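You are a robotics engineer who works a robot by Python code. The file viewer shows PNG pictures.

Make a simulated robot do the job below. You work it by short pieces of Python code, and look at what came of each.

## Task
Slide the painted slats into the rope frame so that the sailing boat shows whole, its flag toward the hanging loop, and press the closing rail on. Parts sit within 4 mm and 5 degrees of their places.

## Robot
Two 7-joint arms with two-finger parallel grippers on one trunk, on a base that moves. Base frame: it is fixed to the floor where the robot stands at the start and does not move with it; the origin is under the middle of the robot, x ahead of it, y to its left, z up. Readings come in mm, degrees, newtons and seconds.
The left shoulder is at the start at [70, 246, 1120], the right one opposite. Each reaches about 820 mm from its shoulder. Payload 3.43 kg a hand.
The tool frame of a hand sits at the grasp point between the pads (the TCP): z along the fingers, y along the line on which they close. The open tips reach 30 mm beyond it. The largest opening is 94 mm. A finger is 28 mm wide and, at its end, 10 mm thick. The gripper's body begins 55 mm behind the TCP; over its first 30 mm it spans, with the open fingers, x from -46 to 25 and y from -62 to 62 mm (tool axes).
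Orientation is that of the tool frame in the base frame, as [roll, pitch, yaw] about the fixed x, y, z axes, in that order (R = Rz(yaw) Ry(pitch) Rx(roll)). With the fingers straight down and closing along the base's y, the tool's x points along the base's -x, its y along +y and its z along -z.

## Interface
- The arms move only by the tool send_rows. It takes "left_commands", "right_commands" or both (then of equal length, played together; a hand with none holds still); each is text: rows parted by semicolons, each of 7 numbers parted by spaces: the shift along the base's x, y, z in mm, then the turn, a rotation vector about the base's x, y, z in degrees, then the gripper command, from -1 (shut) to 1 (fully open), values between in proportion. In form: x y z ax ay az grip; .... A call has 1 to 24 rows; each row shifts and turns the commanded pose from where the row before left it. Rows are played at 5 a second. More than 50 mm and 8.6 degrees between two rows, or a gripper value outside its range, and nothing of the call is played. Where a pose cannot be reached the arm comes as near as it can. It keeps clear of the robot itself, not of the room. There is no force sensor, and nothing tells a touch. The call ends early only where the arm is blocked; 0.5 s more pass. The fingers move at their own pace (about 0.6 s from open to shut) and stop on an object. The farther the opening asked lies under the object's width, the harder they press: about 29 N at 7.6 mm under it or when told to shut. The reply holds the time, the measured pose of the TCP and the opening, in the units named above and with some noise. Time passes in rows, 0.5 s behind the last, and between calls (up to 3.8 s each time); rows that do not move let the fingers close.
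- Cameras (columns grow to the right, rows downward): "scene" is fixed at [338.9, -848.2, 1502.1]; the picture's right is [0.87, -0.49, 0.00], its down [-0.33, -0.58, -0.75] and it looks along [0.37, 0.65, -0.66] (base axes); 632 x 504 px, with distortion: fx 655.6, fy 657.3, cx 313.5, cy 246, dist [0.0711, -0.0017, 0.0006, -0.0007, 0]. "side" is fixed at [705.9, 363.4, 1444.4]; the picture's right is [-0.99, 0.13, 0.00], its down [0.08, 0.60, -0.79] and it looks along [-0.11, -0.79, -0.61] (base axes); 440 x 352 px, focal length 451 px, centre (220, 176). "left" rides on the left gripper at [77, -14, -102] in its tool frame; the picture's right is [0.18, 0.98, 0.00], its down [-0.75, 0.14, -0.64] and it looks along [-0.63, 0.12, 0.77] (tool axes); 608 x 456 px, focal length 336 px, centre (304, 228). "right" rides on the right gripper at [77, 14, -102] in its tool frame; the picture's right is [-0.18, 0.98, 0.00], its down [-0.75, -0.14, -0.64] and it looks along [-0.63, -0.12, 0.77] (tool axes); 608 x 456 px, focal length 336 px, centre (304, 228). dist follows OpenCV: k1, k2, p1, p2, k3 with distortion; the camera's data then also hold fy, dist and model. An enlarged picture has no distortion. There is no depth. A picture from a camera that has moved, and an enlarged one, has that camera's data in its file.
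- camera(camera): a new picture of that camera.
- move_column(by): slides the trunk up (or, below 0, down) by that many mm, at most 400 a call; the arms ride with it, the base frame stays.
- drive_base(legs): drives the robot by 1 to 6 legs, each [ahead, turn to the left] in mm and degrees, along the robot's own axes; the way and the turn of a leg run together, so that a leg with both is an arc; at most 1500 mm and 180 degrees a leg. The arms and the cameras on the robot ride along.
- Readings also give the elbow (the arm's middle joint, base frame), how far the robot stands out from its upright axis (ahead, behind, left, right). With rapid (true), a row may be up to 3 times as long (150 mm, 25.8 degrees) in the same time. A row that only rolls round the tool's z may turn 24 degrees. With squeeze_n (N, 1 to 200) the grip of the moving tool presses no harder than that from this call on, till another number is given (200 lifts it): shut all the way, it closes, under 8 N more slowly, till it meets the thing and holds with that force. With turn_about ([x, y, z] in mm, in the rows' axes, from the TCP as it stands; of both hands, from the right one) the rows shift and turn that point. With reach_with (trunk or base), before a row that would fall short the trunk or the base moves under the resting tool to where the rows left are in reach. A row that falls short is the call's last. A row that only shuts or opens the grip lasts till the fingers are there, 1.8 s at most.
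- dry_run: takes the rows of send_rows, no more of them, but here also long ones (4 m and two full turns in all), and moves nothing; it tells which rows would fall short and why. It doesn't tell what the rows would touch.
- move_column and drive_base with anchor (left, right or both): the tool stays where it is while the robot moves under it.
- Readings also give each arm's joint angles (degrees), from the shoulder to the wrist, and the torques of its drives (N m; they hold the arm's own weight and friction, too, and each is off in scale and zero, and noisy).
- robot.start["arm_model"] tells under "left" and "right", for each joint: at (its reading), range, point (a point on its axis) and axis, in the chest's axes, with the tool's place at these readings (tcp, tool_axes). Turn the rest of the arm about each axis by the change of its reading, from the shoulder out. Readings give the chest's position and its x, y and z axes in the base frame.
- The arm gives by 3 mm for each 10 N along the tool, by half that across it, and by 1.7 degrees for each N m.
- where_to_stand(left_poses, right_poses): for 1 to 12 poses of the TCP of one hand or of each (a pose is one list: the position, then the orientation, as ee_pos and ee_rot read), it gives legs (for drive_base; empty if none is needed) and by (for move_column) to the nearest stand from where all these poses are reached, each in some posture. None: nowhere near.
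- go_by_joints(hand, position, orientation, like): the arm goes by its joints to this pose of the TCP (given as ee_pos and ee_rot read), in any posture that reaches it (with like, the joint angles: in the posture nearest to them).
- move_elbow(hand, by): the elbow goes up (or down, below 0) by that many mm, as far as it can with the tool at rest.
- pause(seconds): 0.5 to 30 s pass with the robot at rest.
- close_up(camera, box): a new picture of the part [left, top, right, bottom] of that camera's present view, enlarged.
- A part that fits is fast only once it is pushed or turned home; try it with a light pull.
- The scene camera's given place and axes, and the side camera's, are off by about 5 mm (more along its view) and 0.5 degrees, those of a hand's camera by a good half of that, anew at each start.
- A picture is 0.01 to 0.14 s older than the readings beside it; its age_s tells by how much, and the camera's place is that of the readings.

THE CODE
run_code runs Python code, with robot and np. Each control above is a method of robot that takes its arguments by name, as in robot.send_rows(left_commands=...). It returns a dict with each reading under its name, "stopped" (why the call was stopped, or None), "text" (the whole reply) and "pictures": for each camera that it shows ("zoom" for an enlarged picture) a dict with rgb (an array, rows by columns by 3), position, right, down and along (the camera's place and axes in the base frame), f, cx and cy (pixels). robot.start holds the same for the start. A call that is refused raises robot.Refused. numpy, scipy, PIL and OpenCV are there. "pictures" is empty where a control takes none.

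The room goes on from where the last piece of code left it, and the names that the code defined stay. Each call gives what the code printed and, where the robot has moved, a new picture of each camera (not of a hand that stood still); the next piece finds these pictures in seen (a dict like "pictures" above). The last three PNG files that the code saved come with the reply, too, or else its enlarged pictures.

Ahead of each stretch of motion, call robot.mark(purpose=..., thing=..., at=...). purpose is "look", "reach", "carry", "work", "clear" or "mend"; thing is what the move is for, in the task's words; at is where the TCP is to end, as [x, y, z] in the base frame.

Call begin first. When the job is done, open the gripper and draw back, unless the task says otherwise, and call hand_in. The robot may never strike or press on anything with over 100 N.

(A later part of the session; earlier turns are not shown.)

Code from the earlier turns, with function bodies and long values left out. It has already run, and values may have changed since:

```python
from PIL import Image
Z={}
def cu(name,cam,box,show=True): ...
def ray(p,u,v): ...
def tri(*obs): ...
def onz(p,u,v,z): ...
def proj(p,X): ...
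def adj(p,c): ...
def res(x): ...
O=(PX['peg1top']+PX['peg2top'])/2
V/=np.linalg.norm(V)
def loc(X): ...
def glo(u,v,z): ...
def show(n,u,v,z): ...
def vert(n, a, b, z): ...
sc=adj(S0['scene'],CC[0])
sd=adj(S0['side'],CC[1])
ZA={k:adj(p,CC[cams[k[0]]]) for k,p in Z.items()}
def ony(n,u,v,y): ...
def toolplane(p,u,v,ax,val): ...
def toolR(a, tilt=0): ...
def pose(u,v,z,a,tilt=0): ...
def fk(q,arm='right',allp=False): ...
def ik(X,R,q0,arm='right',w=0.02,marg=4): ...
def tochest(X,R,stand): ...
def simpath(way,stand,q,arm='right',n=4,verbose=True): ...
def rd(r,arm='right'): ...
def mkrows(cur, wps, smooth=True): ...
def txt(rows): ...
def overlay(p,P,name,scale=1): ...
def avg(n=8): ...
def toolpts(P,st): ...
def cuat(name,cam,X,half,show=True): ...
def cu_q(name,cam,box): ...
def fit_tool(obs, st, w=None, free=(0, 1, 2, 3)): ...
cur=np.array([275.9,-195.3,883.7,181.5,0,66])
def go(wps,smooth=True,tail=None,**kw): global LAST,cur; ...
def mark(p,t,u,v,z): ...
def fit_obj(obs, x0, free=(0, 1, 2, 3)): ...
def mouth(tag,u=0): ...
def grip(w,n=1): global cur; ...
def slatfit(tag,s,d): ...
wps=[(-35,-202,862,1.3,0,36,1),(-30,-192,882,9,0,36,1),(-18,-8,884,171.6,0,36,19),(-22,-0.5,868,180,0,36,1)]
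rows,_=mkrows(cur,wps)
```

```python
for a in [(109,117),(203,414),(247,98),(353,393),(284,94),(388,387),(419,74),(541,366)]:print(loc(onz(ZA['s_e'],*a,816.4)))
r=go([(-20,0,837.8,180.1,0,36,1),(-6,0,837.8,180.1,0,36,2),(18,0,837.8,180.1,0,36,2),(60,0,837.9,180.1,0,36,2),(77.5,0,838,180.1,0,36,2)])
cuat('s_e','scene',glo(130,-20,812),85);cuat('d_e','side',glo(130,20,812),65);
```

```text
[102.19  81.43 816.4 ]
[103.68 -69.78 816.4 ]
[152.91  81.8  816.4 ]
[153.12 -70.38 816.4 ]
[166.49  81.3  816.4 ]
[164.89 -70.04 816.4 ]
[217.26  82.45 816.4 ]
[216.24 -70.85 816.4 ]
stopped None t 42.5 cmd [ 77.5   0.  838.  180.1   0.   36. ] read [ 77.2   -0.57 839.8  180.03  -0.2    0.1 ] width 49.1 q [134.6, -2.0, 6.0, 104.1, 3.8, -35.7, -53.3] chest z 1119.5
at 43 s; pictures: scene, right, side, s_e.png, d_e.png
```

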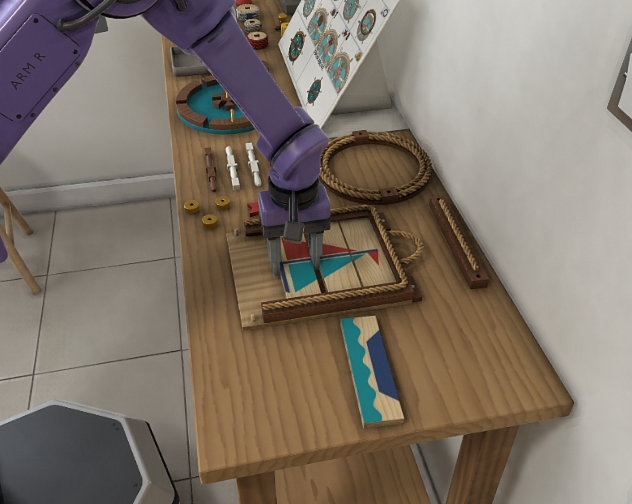

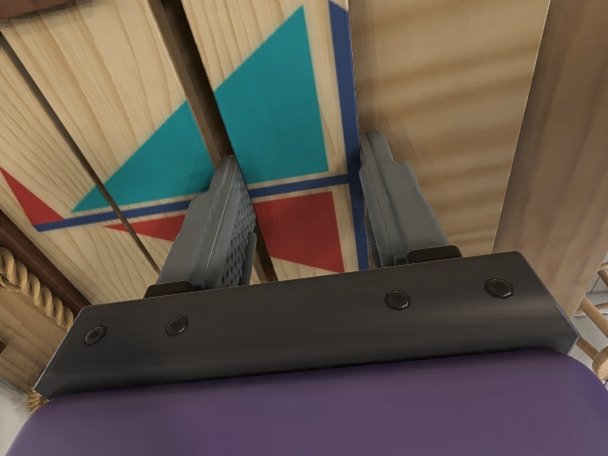

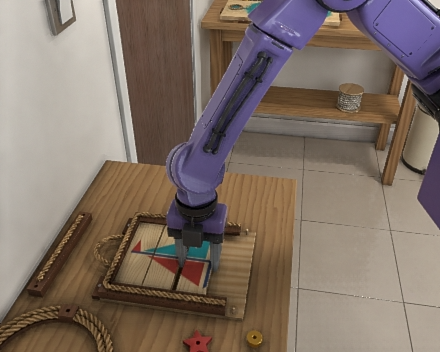

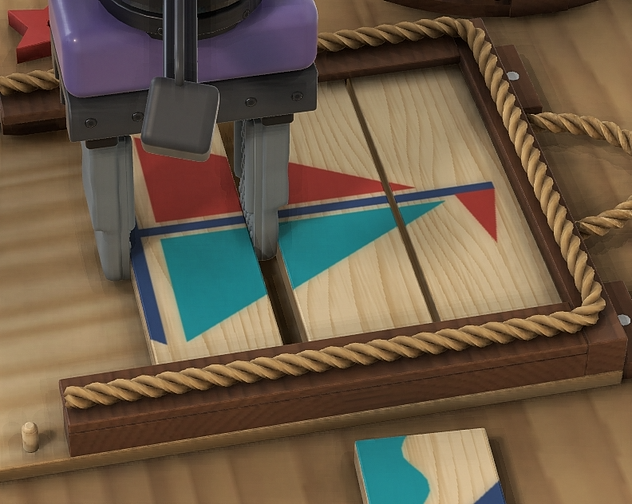

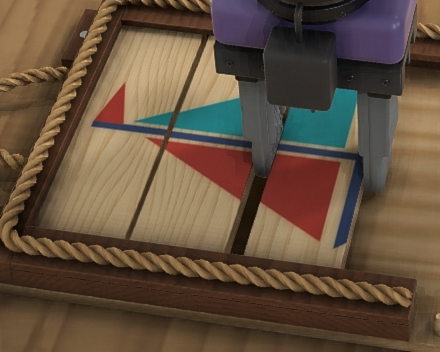

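```python
mark('clear','painted slat with the lower sails',77,0,876)
r=go([(77,0,838,180.1,0,55,1),(77,0,838,180.1,0,55,1),(76.5,0,852,180.1,0,55,1),(76.5,0,876,180.1,0,55,1)],smooth=False)
mark('reach','painted slat with the hull',139.9,-205.4,831.3)
r=go([(88,-42,886,180,0,66,2),(136,-194,880,176.1,0,66,4),(139.4,-204.2,852,176.1,0,66,2),(139.4,-204.2,831.1,176.1,0,66,2)],tail=[36])
p=cuat('s_g','scene',glo(140,-205,815),75)
```

```text
stopped None t 44.2 cmd [ 76.5   0.  876.  180.1   0.   55. ] read [ 76.18  -0.68 878.6  180.03  -0.1    0.1 ] width 55.1 q [140.8, -2.2, 6.1, 105.8, 7.0, -40.8, -53.2] chest z 1119.0
stopped None t 47.3 cmd [ 139.4 -204.2  831.1  176.1    0.    36. ] read [ 137.05 -205.35  833.6   176.23    0.2    -0.01] width 49.0 q [134.1, 22.7, -10.3, 97.0, -3.5, -39.6, -71.0] chest z 1119.1
at 47 s; pictures: scene, right, side, s_g.png
```

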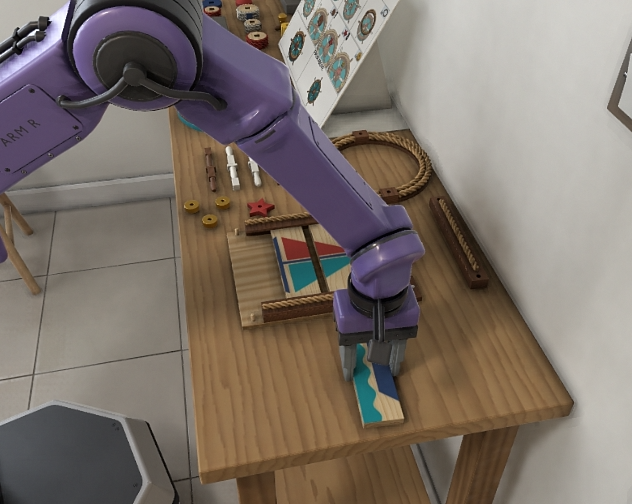

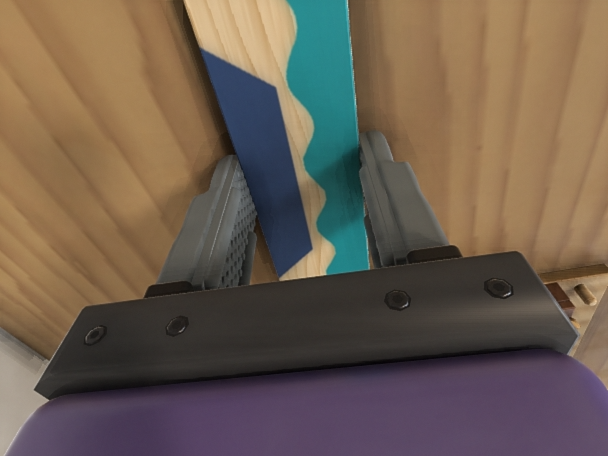

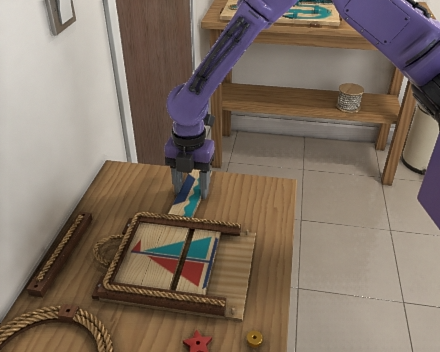

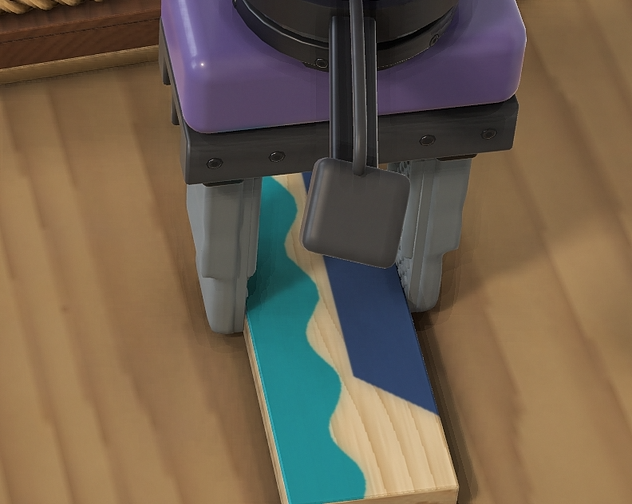

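```python
mark('carry','painted slat with the hull',28,0,838)
r=go([(136,-201,878,176.1,0,36,2),(-12,-10,883,180,0,36,7),(-22,0,866,180,0,36,1),(-22,0,843,180,0,36,2)])
mouth('C',-12)
```

```text
stopped None t 50.4 cmd [-22.   0. 843. 180.   0.  36.] read [-22.19  -1.65 844.4  179.93   0.     0.2 ] width 49.0 q [145.4, -6.7, 10.9, 125.0, 4.0, -22.9, -52.6] chest z 1118.9
at 50 s; pictures: scene, right, side, s_m2C.png, d_m1C.png
```

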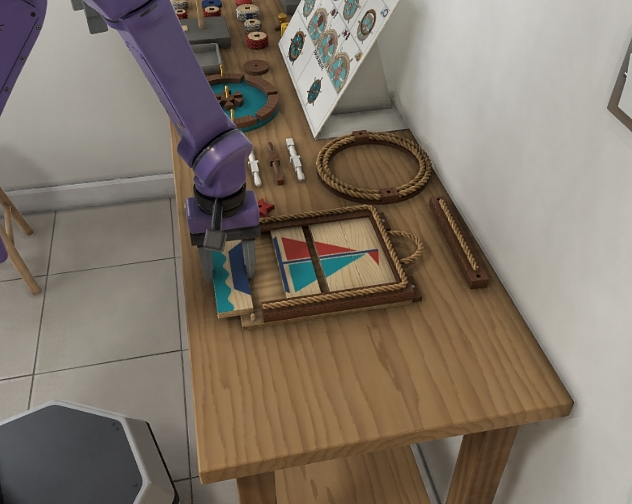

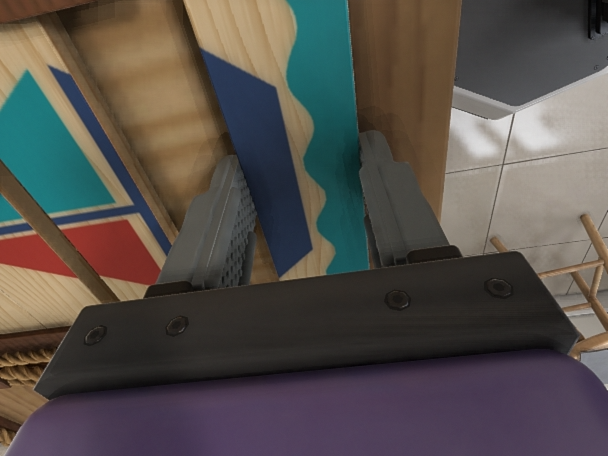

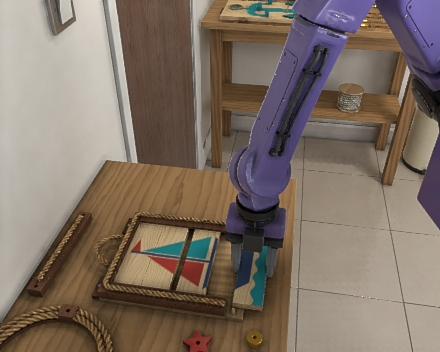

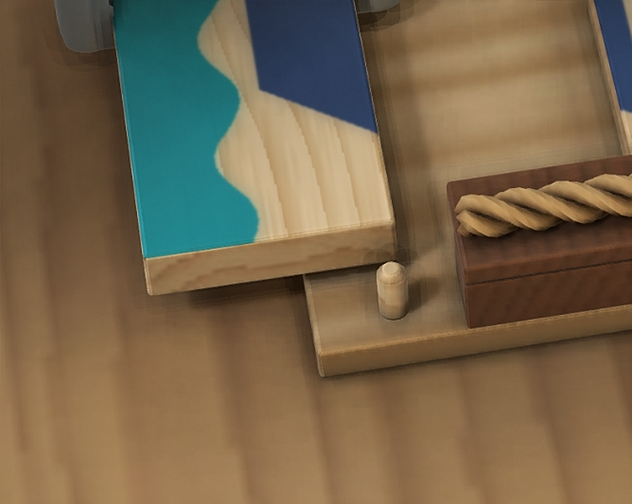

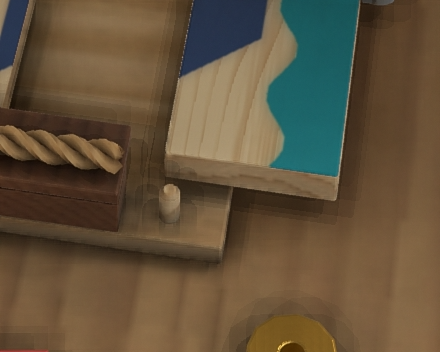

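```python
x=slatfit('C',[(144,258),(393,221),(149,296),(395,258)],[(165,155),(339,175),(166,178),(335,201)])
v0=-x[1];z0=843-(x[2]-817.4);print(v0,z0)
assert abs(v0)<2 and 836<z0<840
r=go([(-20,v0,z0,180.1,0,36,1),(-6,v0,z0,180.1,0,36,2),(28,v0,z0,180.1,0,36,3)])
cuat('s_e','scene',glo(100,-20,812),100);cuat('d_e','side',glo(100,20,812),75);mouth('C2',10)
```

```text
pose [-21.4   -0.16 821.33  -0.21   0.     0.  ] res [-0.06  0.33  0.14  0.35 -0.1  -0.47  0.33 -0.26  0.25 -0.31 -0.19  1.23 -0.21 -0.77  0.44 -0.11]
0.1646399158381478 839.0697702991794
stopped None t 52.3 cmd [ 28.     0.16 839.07 180.1    0.    36.  ] read [ 26.22  -1.88 839.8  179.93   0.     0.1 ] width 49.0 q [140.0, -4.3, 7.8, 115.0, 3.4, -28.7, -53.3] chest z 1119.7
at 52 s; pictures: scene, right, side, d_e.png, s_m2C2.png, d_m1C2.png
```

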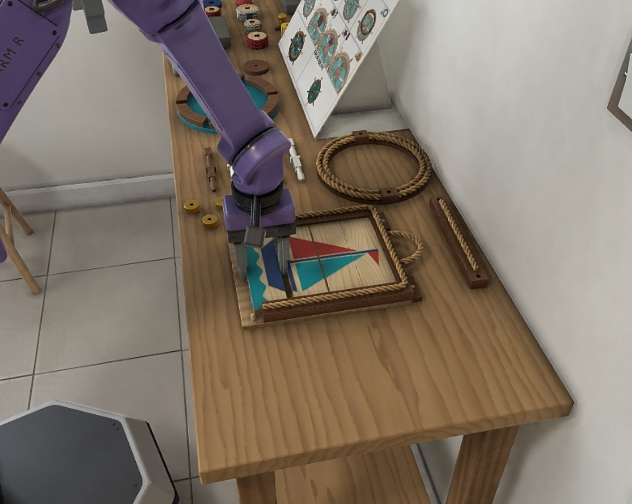

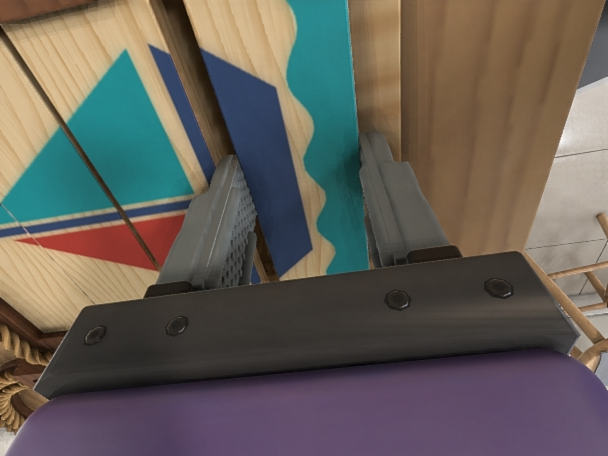

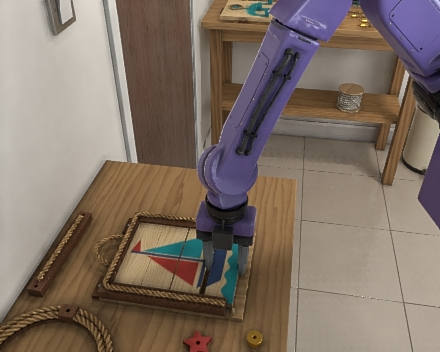

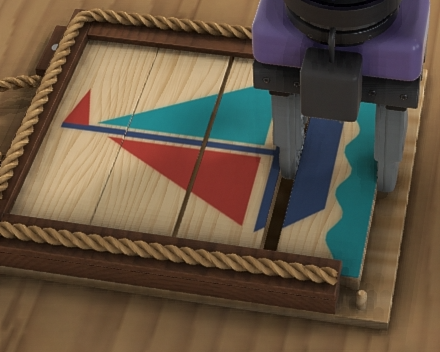

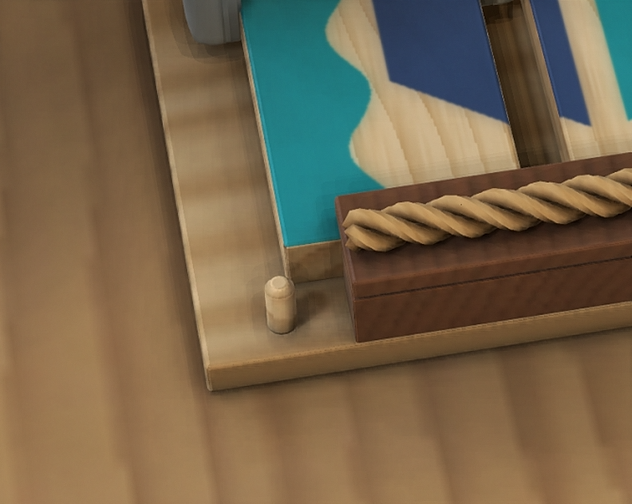

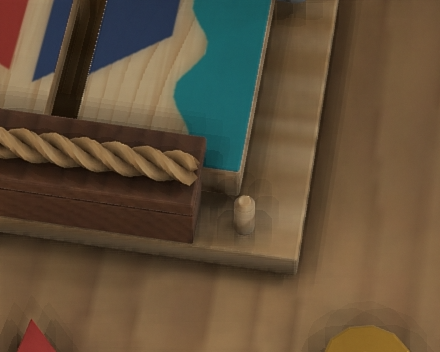

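```python
print(loc(onz(ZA['s_m2C2'],284,247,817.3)),loc(onz(ZA['d_m1C2'],240,173,817.3)))
mark('work','painted slats',9,0,838.3)
r=go([(27.5,0.16,839,180.1,0,55,1),(27.5,0.16,839,180.1,0,55,1),(27,0,854,180,0,55,1),(20,0,856,180,0,55,1),(-2,0,856,180,0,20,1),(-14,0,854,180,0,0,1),(-15,0,848,180,0,0,1),(-15,0,838.3,180,0,0,1),(-14,0,838.3,180,0,0,1),(-6,0,838.3,180,0,0,1),(4,0,838.3,180,0,0,2),(8.5,0,838.3,180,0,0,2)],smooth=False)
cuat('s_e','scene',glo(110,-20,812),100);mouth('C3',10)
```

```text
[  3.53 -83.33 817.3 ] [  4.06  83.45 817.3 ]
stopped None t 55.8 cmd [  8.5   0.  838.3 180.    0.    0. ] read [  6.4   -3.21 839.1  180.13  -0.1    0.2 ] width 0.0 q [141.5, -4.8, 8.9, 119.0, 2.5, -26.0, -52.6] chest z 1119.7
at 56 s; pictures: scene, right, side, s_e.png, s_m2C3.png, d_m1C3.png
```

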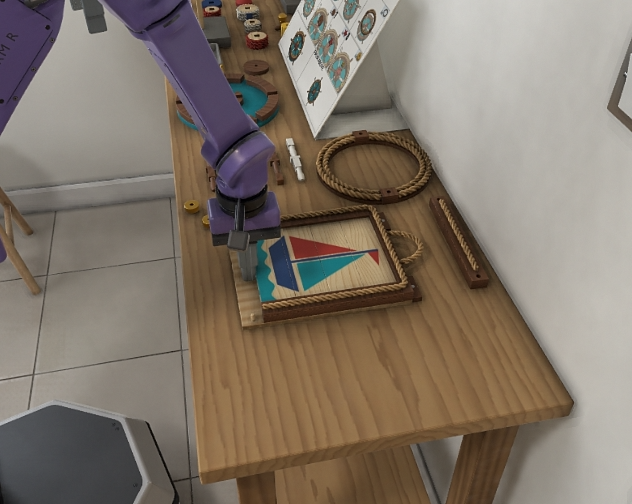

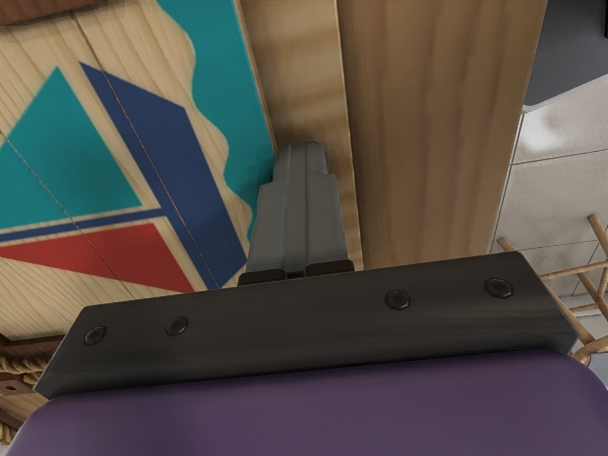

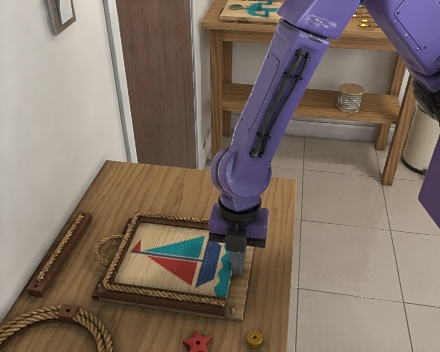

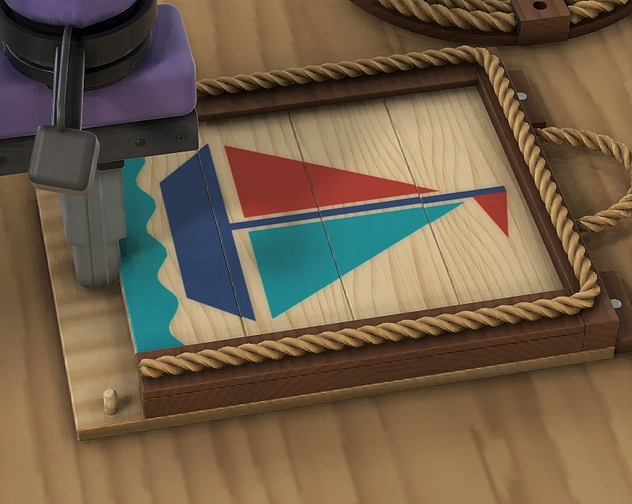

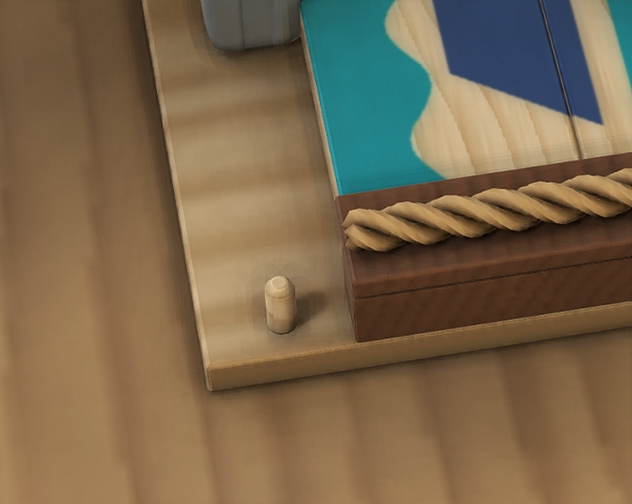

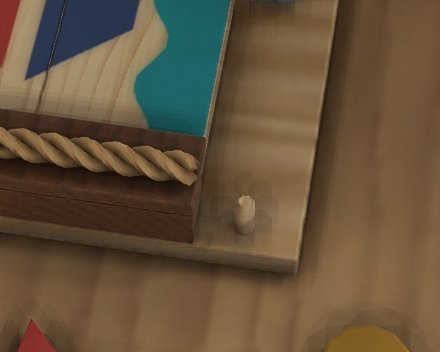

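```python
for a in [(340,195),(303,10),(581,158),(541,3)]:print(loc(onz(ZA['s_m2C3'],*a,816.4)))
for a in [(204,136),(234,2),(39,111)]:print(loc(onz(ZA['d_m1C3'],*a,816.4)))
print('rail ends',loc(onz(ZA['s_m2C3'],335,197,824.4)),loc(onz(ZA['s_m2C3'],356,342,806.4)),loc(onz(ZA['d_m1C3'],206,138,824.4)),loc(onz(ZA['d_m1C3'],193,242,806.4)))
print('pegs',loc(onz(ZA['s_m2C3'],280,283,818.3)),loc(onz(ZA['d_m1C3'],245,201,818.3)))
for a in [(289,112),(356,319),(385,98),(459,304),(475,84),(563,290)]:print(loc(onz(ZA['s_e'],*a,816.4)))
cu_q('r_e','right',[0,20,330,268]);Image.fromarray(Z['r_e']['rgb']).save('r_e.png')
cuat('s_e2','scene',glo(90,0,816),45);cuat('s_e3','scene',glo(185,20,816),45);
```

```text
[ 16.69 -70.61 816.4 ]
[ 16.88 -15.85 816.4 ]
[ 66.48 -70.32 816.4 ]
[ 66.57 -23.97 816.4 ]
[ 16.52  71.68 816.4 ]
[ 15.48  20.35 816.4 ]
[ 66.14  71.09 816.4 ]
rail ends [ 14.92 -78.52 824.4 ] [  14.81 -101.6   806.4 ] [ 14.9   78.35 824.4 ] [ 14.85 101.16 806.4 ]
pegs [  1.35 -93.71 818.3 ] [  1.12  93.45 818.3 ]
[117.49  80.89 816.4 ]
[118.06 -70.04 816.4 ]
[168.24  81.87 816.4 ]
[166.85 -70.28 816.4 ]
[216.75  83.5  816.4 ]
[216.66 -71.24 816.4 ]
at 56 s; pictures: r_e.png, s_e2.png, s_e3.png
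```

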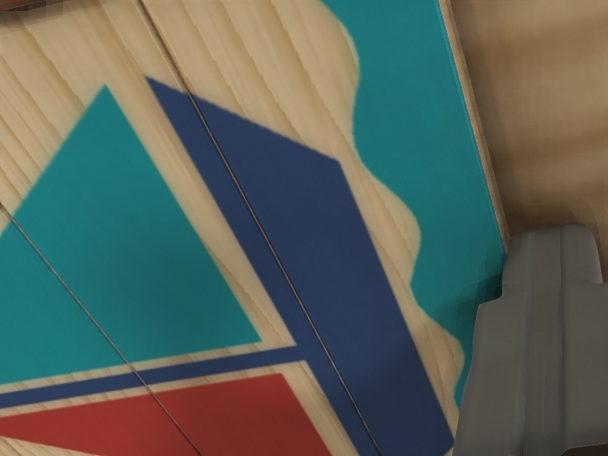

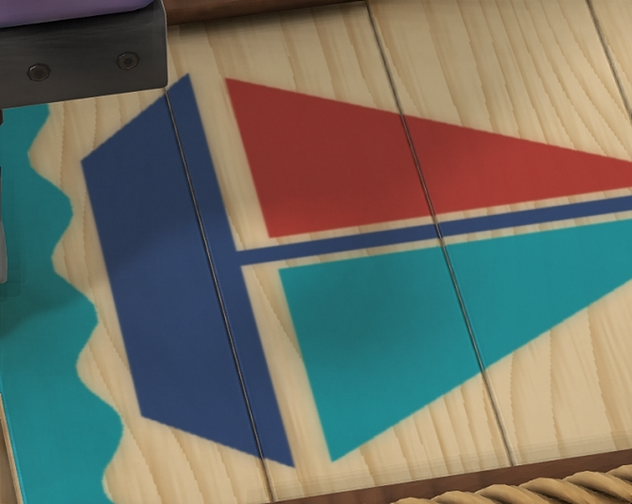

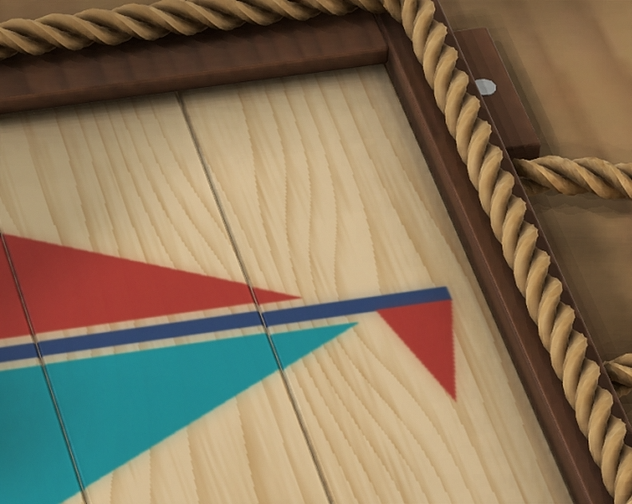

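```python
def onv(p,u,v,vv):
    if isinstance(p,str):p=ZA[p]
    o,d=ray(p,u,v);return loc(o+d*(vv-(o-O)@V)/(d@V))
print('switch back',onv('d_pic',143,215,-192.4),onv('d_pic',170,222,-192.4),onv('d_pic',96,10,-192.4))
print('wrist at D',[onv(sd,*a,-196) for a in [(97,100),(100,90),(99,112),(104,135),(102,155)]])
print('wrist at D scene',[onv(sc,*a,-196) for a in [(535,222),(522,195),(523,285)]])
cuat('s_w','scene',glo(0,0,1000),80);cuat('d_w','side',glo(0,0,970),70)
cuat('s_rail2','scene',glo(342,10,812),62)
```

```text
switch back [ 379.88 -192.4  1152.72] [ 371.94 -192.4  1151.16] [ 379.83 -192.4  1210.06]
wrist at D [array([ 319.66, -196.  , 1023.44]), array([ 309.54, -196.  , 1045.94]), array([ 320.17, -196.  ,  996.53]), array([ 318.6 , -196.  ,  942.34]), array([ 331.8 , -196.  ,  890.23])]
wrist at D scene [array([ 326.56, -196.  , 1013.45]), array([ 300.83, -196.  , 1056.37]), array([ 335.76, -196.  ,  909.11])]
at 56 s; pictures: s_w.png, d_w.png, s_rail2.png
```

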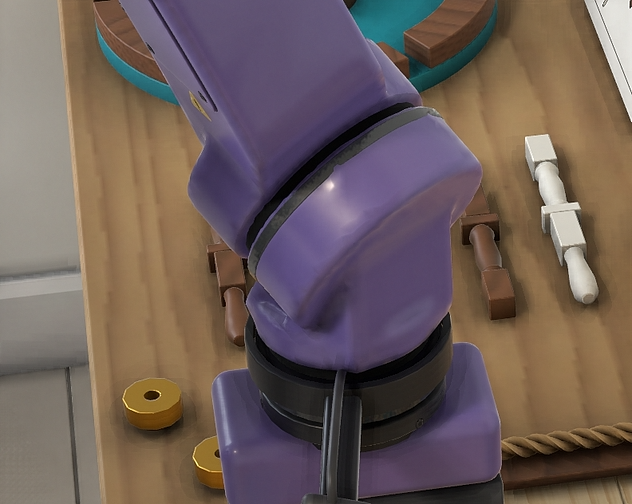

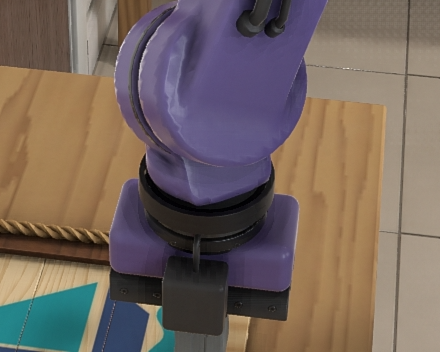

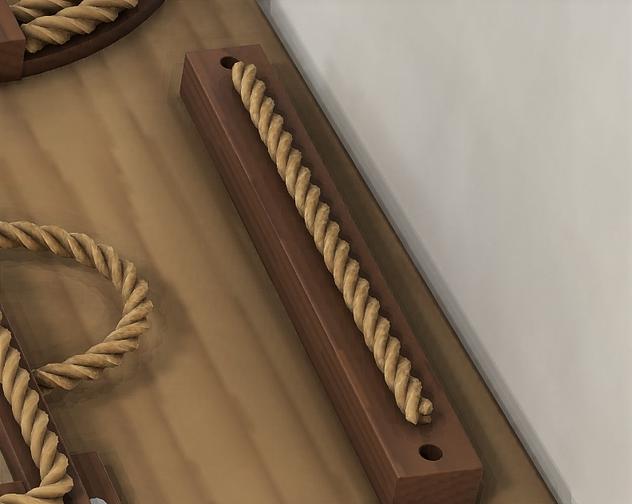

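```python
mark('clear','painted slats',4,0,890)
r=go([(3,0,842,180,0,0,1),(3,0,890,180,0,0,2)])
mark('reach','closing rail',320,10,840)
r0=r
r=robot.drive_base(legs=[[70,0]]);LAST=r
print(r['text']);print(rd(r))
```

```text
stopped None t 57.1 cmd [  3.   0. 890. 180.   0.   0.] read [  1.19  -3.29 889.8  180.03   0.3    0.2 ] width 0.0 q [151.2, -4.4, 9.9, 122.1, 6.7, -33.2, -51.9] chest z 1121.7
time_s: 58.5
left_ee_pos: [612.4, 277.1, 1064.7]
left_ee_rot: [-180.0, 0.0, 179.9]
left_grip_width: 94.0
left_joint angles: [154.1, 74.2, 49.0, 129.4, 74.2, 120.1, -169.9]
left_joint torques: [6.16, -7.64, 8.09, -4.12, 0.28, -0.04, 0.17]
left_elbow: [379.6, 517.6, 1199.4]
right_ee_pos: [668.1, -181.4, 888.1]
right_ee_rot: [179.9, 0.0, -107.5]
right_grip_width: 0.0
right_joint angles: [151.1, -4.4, 10.0, 122.0, 6.7, -33.3, -51.8]
right_joint torques: [13.63, 0.49, -1.02, -4.79, 0.12, 0.09, 0.03]
right_elbow: [482.3, -218.0, 1360.4]
trunk travel left (down, up): [-700.0, 140.0]
robot x, y, heading: [249.7, -1.9, -0.2]
stands out: [474.0, 272.0, 593.0, 309.0]
chest position: [252.3, -1.0, 1120.2]
chest axes: [[1.0, -0.004, -0.0027], [0.004, 1.0, -0.0002], [0.0027, 0.0002, 1.0]]
[ 69.15  18.91 888.1  180.03  -0.1   -0.  ]
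at 59 s; pictures: scene, right, left, side
```

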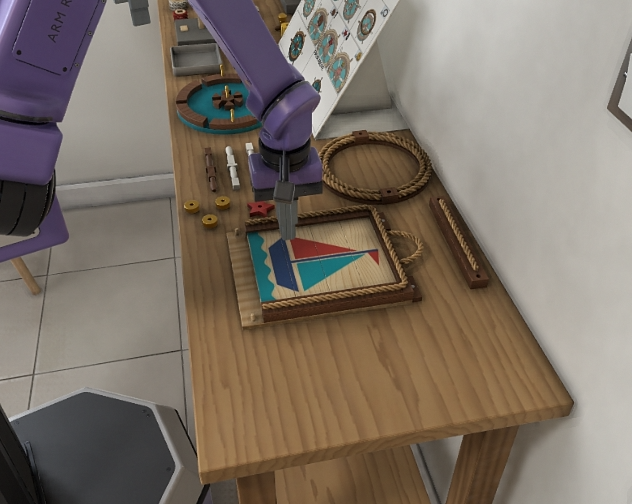

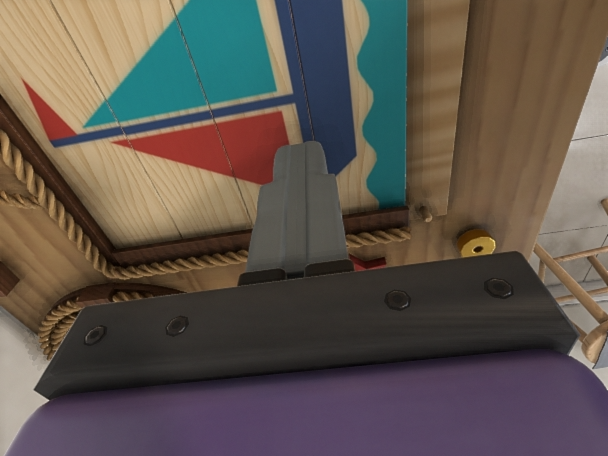

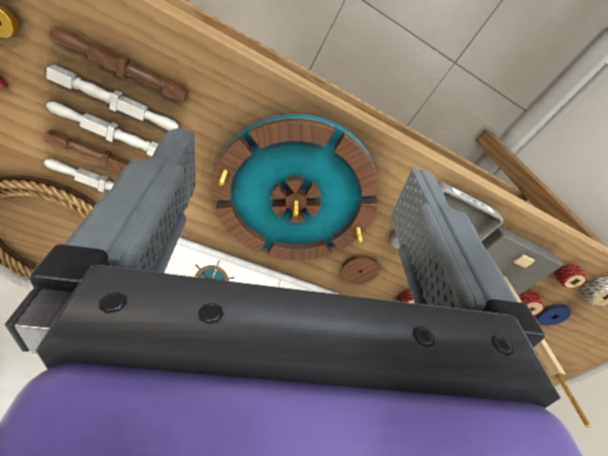

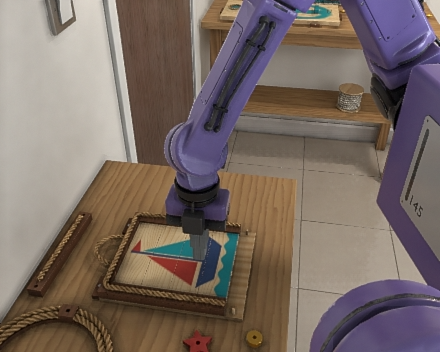

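```python
cur=np.array([70.3,20.8,890,180,0,0.])
wps=[(110,19,890,180,0.5,20,2),(300,11,882,178,4,58,5),(322,10.3,866,178,4,58,2)]
rows,e=mkrows(cur,wps+[(328,10.3,840,178,4,58,2)])
d=robot.dry_run(right_commands=txt(rows));print(d['text'])
if d['text'].startswith('every row'):
    r=go(wps)
    cuat('s_t1','scene',glo(330,10,835),62);cuat('d_t1','side',glo(330,10,835),55);cuat('d_w','side',glo(330,10,960),80)
```

```text
every row is in reach
stopped None t 61.3 cmd [322.   10.3 866.  178.    4.   58. ] read [319.55   9.07 864.2  178.11   3.91   0.17] width 58.2 q [113.9, 3.9, 4.0, 56.9, 9.2, -62.6, -51.6] chest z 1120.0
at 61 s; pictures: scene, right, side, s_t1.png, d_t1.png, d_w.png
```

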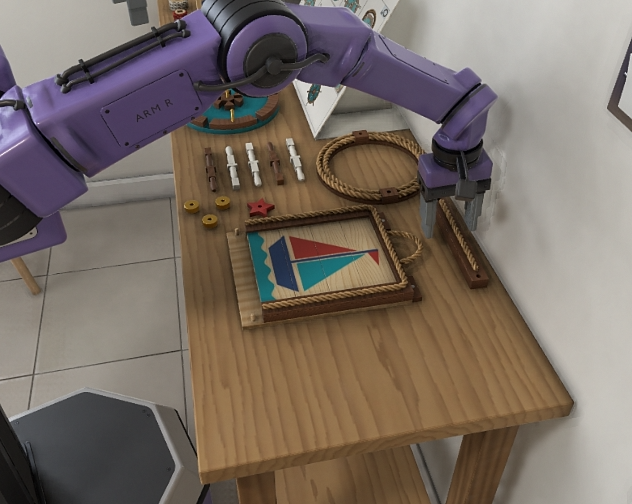

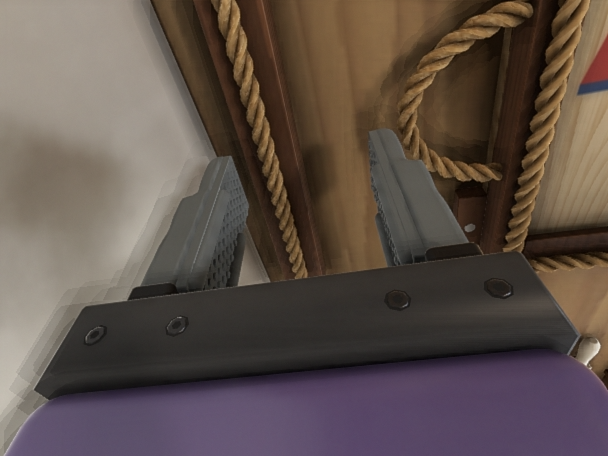

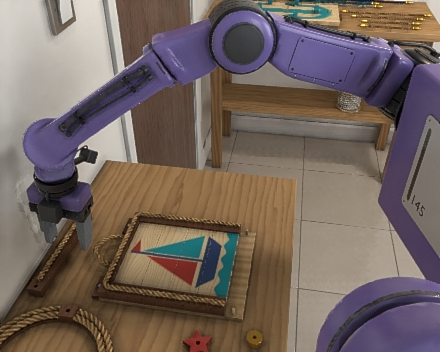

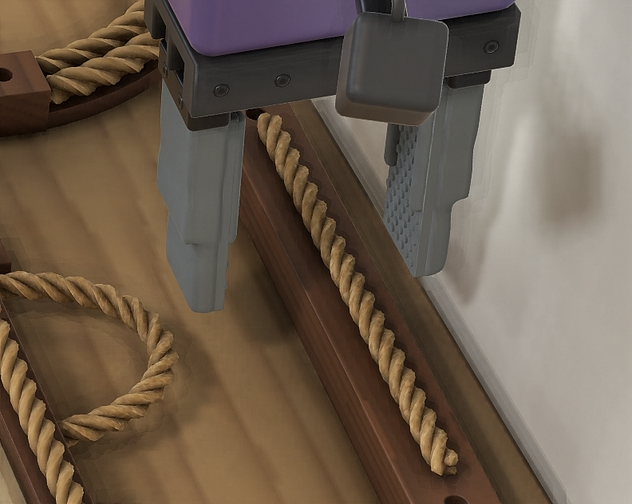

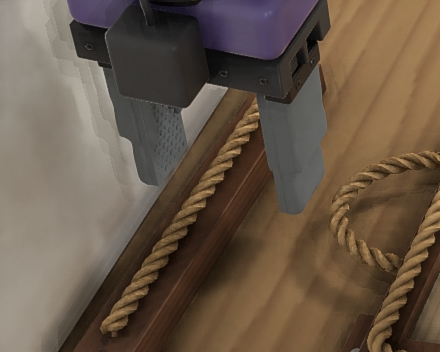

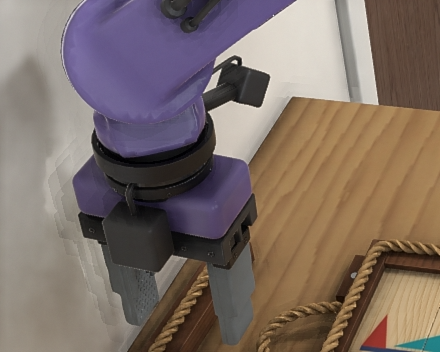

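```python
h=30
obs=[('s_t1',414,277,(14,-h,30)),('s_t1',383,228,(-14,-h,30)),('s_t1',224,309,(14,h,30)),('d_t1',159,186,(-14,-h,30)),('d_t1',188,149,(14,-h,30)),('d_t1',279,211,(-14,h,30))]
print(fit_tool(obs,cur));dx,_=fit_tool(obs,cur,free=(0,1,2));print(dx)
print('wrist',[onv('d_w',*a,10) for a in [(60,45),(63,20),(66,70)]])
print('loop',loc(onz(ZA['s_t1'],178,362,809)),loc(onz(ZA['d_t1'],329,215,809)))
for a in [(186,53),(262,43),(483,468),(398,479),(229,62),(430,452)]:print(loc(onz(ZA['s_rail2'],*a,816.4)))
```

```text
(array([ 0.92, -1.87, -3.17, -0.07]), array([ 0.18,  0.91,  0.21, -1.91, -0.02,  0.86, -0.12,  0.74,  0.04, -1.61,  0.43,  1.1 ]))
[ 0.92 -1.88 -3.17]
wrist [array([ 356.19,   10.  , 1054.13]), array([ 349.24,   10.  , 1071.73]), array([ 357.48,   10.  , 1036.62])]
loop [283.87  -0.78 809.  ] [284.64   1.9  809.  ]
[333.29 111.88 816.4 ]
[360.04 111.95 816.4 ]
[351.88 -92.82 816.4 ]
[326.03 -92.08 816.4 ]
[345.66 104.33 816.4 ]
[339.4  -83.47 816.4 ]
at 61 s; pictures: none, as the robot has not moved
```

```python
r=go([(327,12.2,856,178,4,58,1),(327,12.2,842.6,178,4,58,2)])
cuat('s_t1','scene',glo(330,10,825),50);cuat('d_t1','side',glo(330,10,825),45);
```

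```text
stopped None t 62.4 cmd [327.   12.2 842.6 178.    4.   58. ] read [324.33  11.84 843.6  178.22   4.    -0.02] width 58.2 q [109.8, 3.6, 4.2, 53.2, 9.0, -62.2, -51.8] chest z 1120.0
at 62 s; pictures: scene, right, side, s_t1.png, d_t1.png
```

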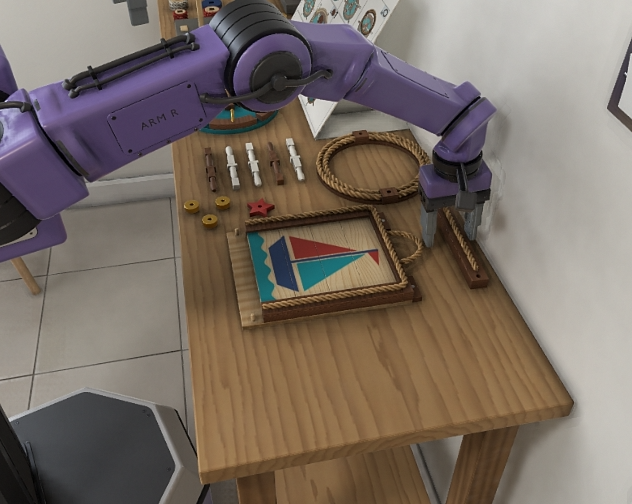

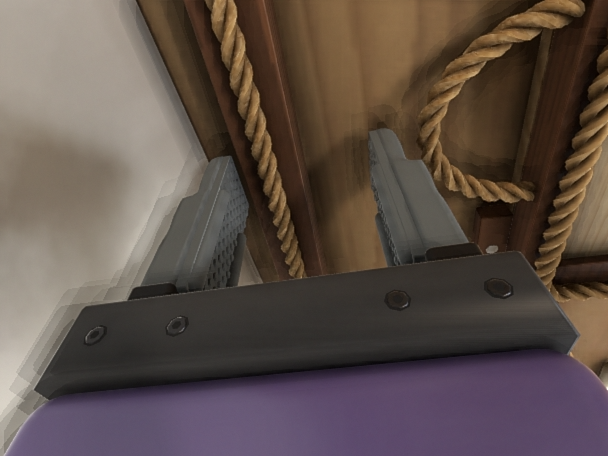

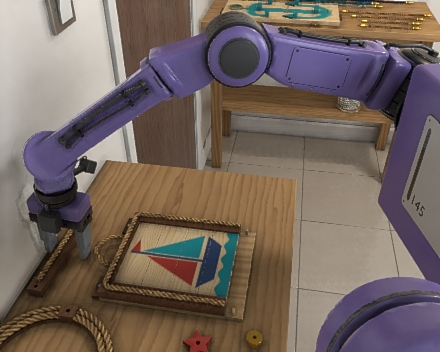

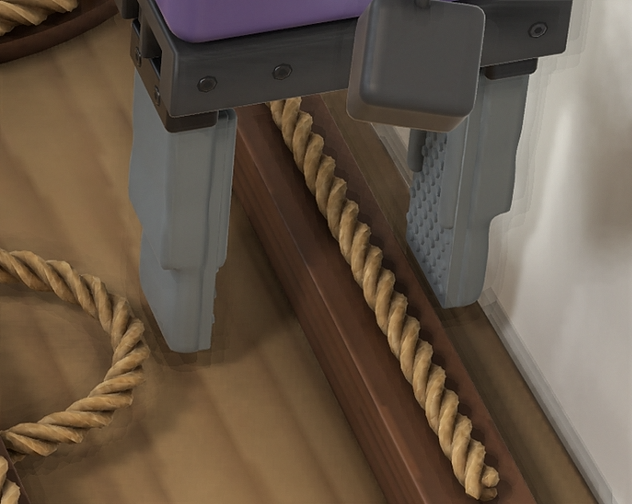

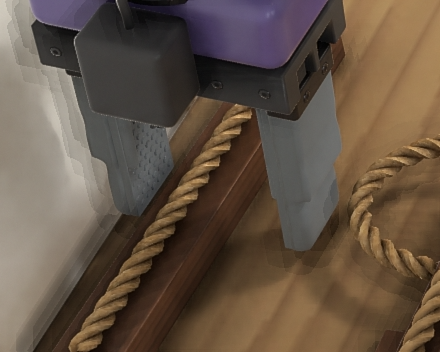

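```python
obs=[('s_t1',443,308,(13,-h,30)),('s_t1',406,243,(-13,-h,30)),('s_t1',210,349,(13,h,30)),('d_t1',138,215,(-13,-h,30)),('d_t1',173,170,(13,-h,30)),('d_t1',285,248,(-13,h,30))]
print(fit_tool(obs,cur,free=(0,1,2)))
print(tri((ZA['s_t1'],443,308),(ZA['d_t1'],173,170)),loc(tri((ZA['s_t1'],443,308),(ZA['d_t1'],173,170))[0]),loc(tri((ZA['s_t1'],406,243),(ZA['d_t1'],138,215))[0]))
```

```text
(array([ 0.73, -1.02, -1.43]), array([ 0.06,  0.19,  0.49, -0.3 , -0.04, -0.2 ,  0.62,  0.71, -0.3 , -0.4 ,  0.17, -0.02]))
(array([ 938.16, -289.26,  813.19]), array([0.25, 0.25])) [359.16  -2.61 813.19] [360.21  22.92 813.64]
at 62 s; pictures: none, as the robot has not moved
```

```python
r=go([(327,11.5,840.8,178,4,58,1),(327,11.5,840.8,178,4,46,1),(324.5,11.5,840.8,178,2.8,38,1),(321.5,11.5,840.8,178,1.3,33,1),(319,11.5,840.8,178,0,33,1),(319,11.5,840.8,178,0,33,1)],smooth=False,tail=[10])
cuat('s_t1','scene',glo(320,10,820),62);cuat('d_t1','side',glo(320,10,820),60);
cu_q('r_hold0','right',[130,0,470,255]);Image.fromarray(Z['r_hold0']['rgb']).save('r_hold0.png')
```

```text
stopped None t 64.7 cmd [319.   11.5 840.8 178.    0.   10. ] read [314.98  10.56 842.3  178.23   0.21   0.29] width 25.1 q [108.8, 4.5, 5.4, 51.5, 10.9, -67.3, -50.9] chest z 1120.0
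at 65 s; pictures: scene, right, side, s_t1.png, d_t1.png, r_hold0.png
```

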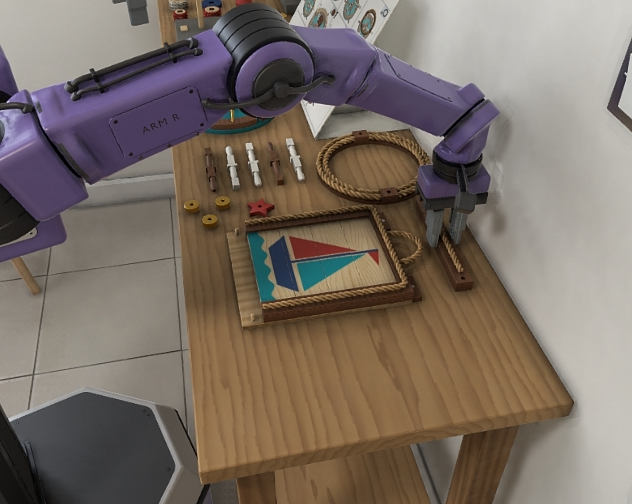

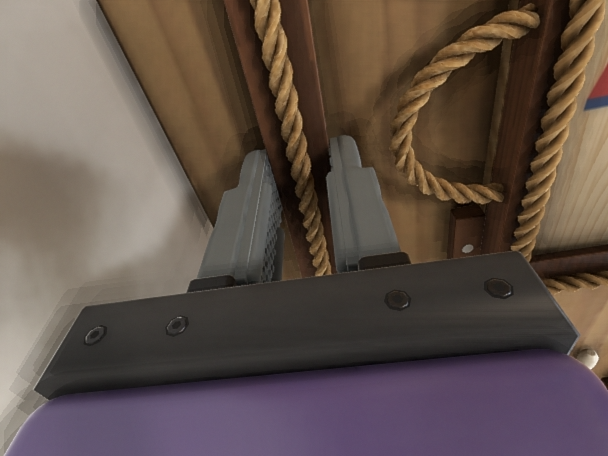

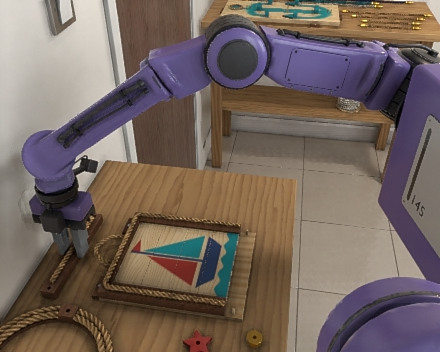

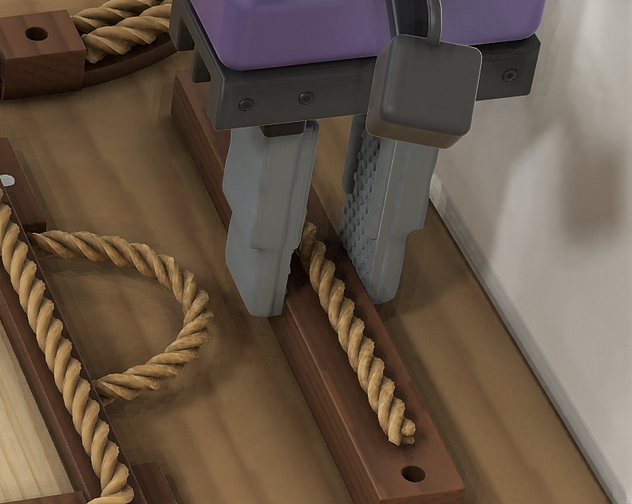

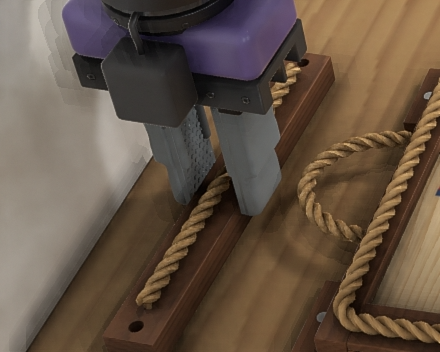

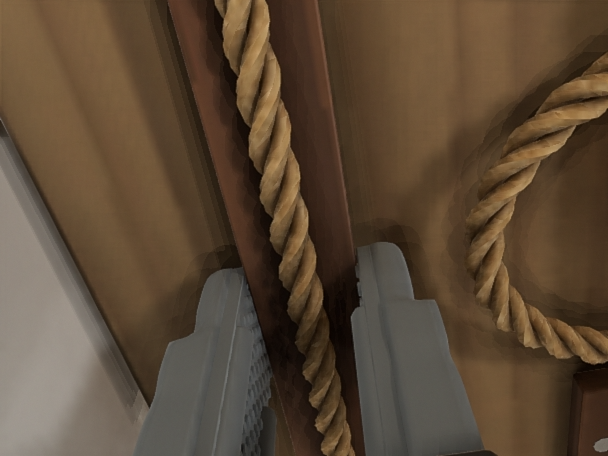

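```python
h1=loc(onz(ZA['s_t1'],413,473,816.4));h2=loc(onz(ZA['d_t1'],136,326,816.4));print(h1,h2,(h1+h2)/2,np.degrees(np.arctan2(h1[0]-h2[0],h2[1]-h1[1])))
mark('carry','closing rail',1.2,0,846)
r=go([(315,11.5,868,178,0,10,2),(295,11,888,178.2,0,10,1),(20,1.5,888,180,0,10,8),(-3,1,882,180,0,10,2),(-3,1,864,180,0,10,2)])
def pegs(tag):
    cuat('s_p'+tag,'scene',glo(0,-90,822),30);cuat('d_p'+tag,'side',glo(0,90,822),24)
pegs('1')
cu_q('r_hold1','right',[130,0,470,255]);Image.fromarray(Z['r_hold1']['rgb']).save('r_hold1.png')
```

```text
[315.61 -83.08 816.4 ] [321.94 103.73 816.4 ] [318.78  10.33 816.4 ] -1.9406650872283144
stopped None t 68.5 cmd [ -3.   1. 864. 180.   0.  10.] read [ -6.95   0.22 864.1  180.33  -0.1    0.1 ] width 25.1 q [153.9, -5.9, 13.1, 136.8, 3.4, -18.9, -52.5] chest z 1121.4
at 69 s; pictures: scene, right, side, s_p1.png, d_p1.png, r_hold1.png
```

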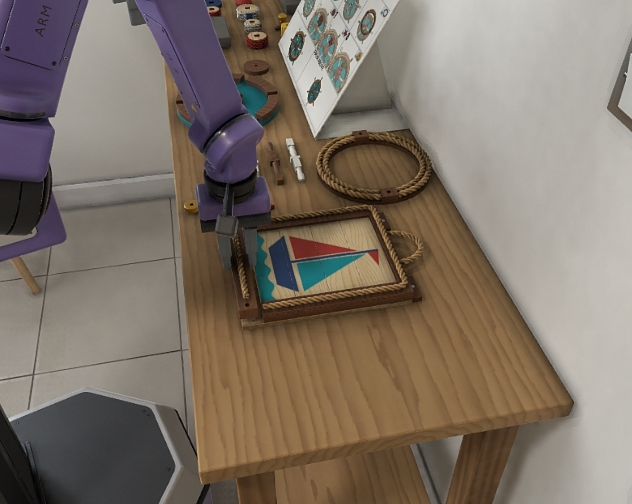

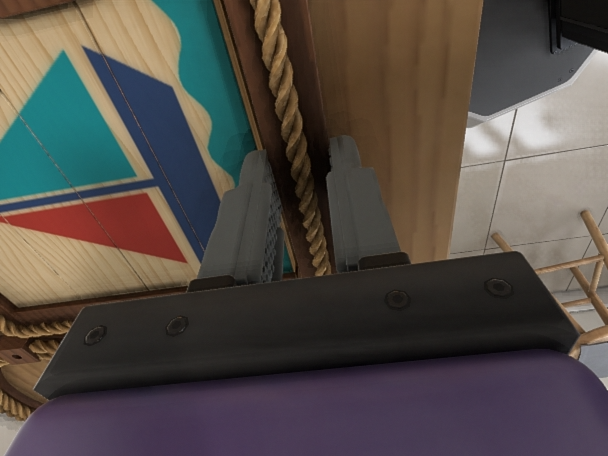

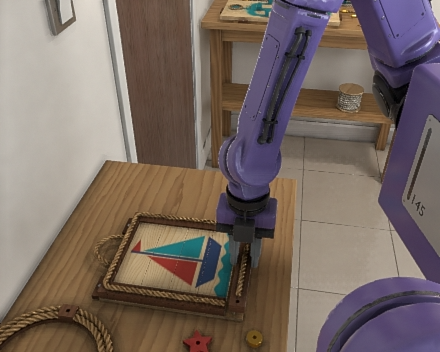

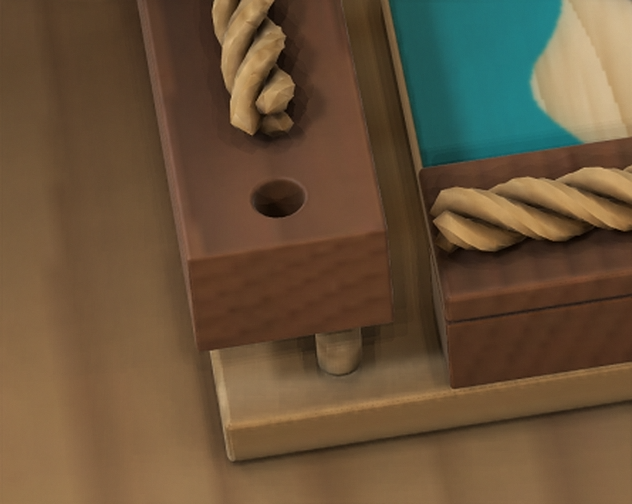

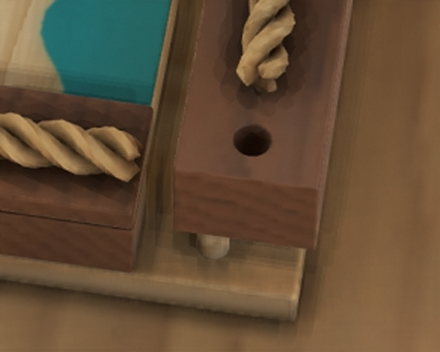

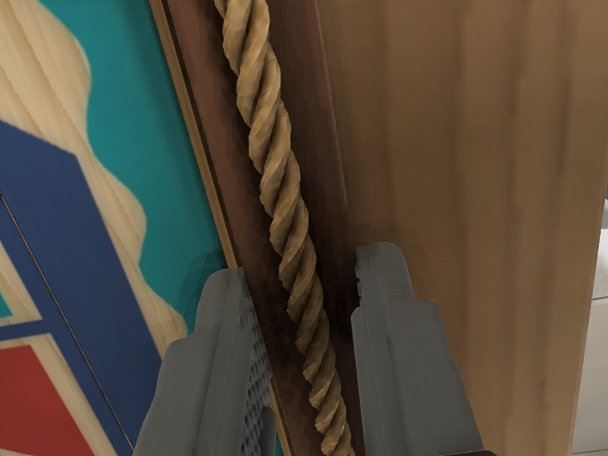

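```python
def railfit(tag,hs,hd,cs,cd,x0=[-3,0,839,0,0,0],H=17,free=(0,1,2,3)):
    a,b,hh=13.1,102,93.55
    obs=[('s_p'+tag,*hs,(0,-hh,0))]*3+[('d_p'+tag,*hd,(0,hh,0))]*3
    obs+=[('s_p'+tag,*c,p) for c,p in zip(cs,[(-a,-b,0),(a,-b,0),(-a,-b,-H),(a,-b,-H)])]
    obs+=[('d_p'+tag,*c,p) for c,p in zip(cd,[(a,b,0),(-a,b,0),(a,b,-H),(-a,b,-H)])]
    return fit_obj(obs,x0,free)
args=('1',(278.5,197.5),(252.5,140),[(188,262),(386,232),(198,351),(392,320)],[(175,171),(322,188),(174,230),(317,249)])
x=railfit(*args);x=railfit(*args,free=(0,1,2,3,5))
print('peg feet',loc(onz(ZA['s_p1'],339,360,806.4)),loc(onz(ZA['d_p1'],212.5,247,806.4)))
print('plate',loc(onz(ZA['s_p1'],228,428,806.4)),loc(onz(ZA['d_p1'],300,299,806.4)))
print('side rails',loc(onz(ZA['s_p1'],452,388,806.4)),loc(onz(ZA['d_p1'],132,271,806.4)),loc(onz(ZA['s_p1'],420,169,824.4)),loc(onz(ZA['d_p1'],153,106,824.4)))
```

```text
pose [ -5.36  -0.16 838.83   0.22   0.     0.  ] res [-0.01  0.19 -0.01  0.19 -0.01  0.19  0.21  0.15  0.21  0.15  0.21  0.15 -0.22 -0.09  0.22 -0.21 -0.26 -0.16  0.37 -0.15 -0.14 -0.29 -0.31  0.36
 -0.14 -0.39  0.05 -0.11]
pose [ -5.31  -0.16 838.83   0.22   0.     0.51] res [ 0.03  0.19  0.03  0.19  0.03  0.19  0.16  0.15  0.16  0.15  0.16  0.15 -0.18 -0.18  0.27 -0.13 -0.38 -0.22  0.27 -0.05 -0.19 -0.22 -0.35  0.28
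 -0.03 -0.3   0.17 -0.17]
peg feet [  1.   -93.88 806.4 ] [  1.14  93.71 806.4 ]
plate [ -15.01 -102.79  806.4 ] [-16.22 102.04 806.4 ]
side rails [  15.02 -101.85  806.4 ] [ 14.92 101.35 806.4 ] [ 15.1  -78.48 824.4 ] [ 14.93  78.01 824.4 ]
at 69 s; pictures: none, as the robot has not moved
```

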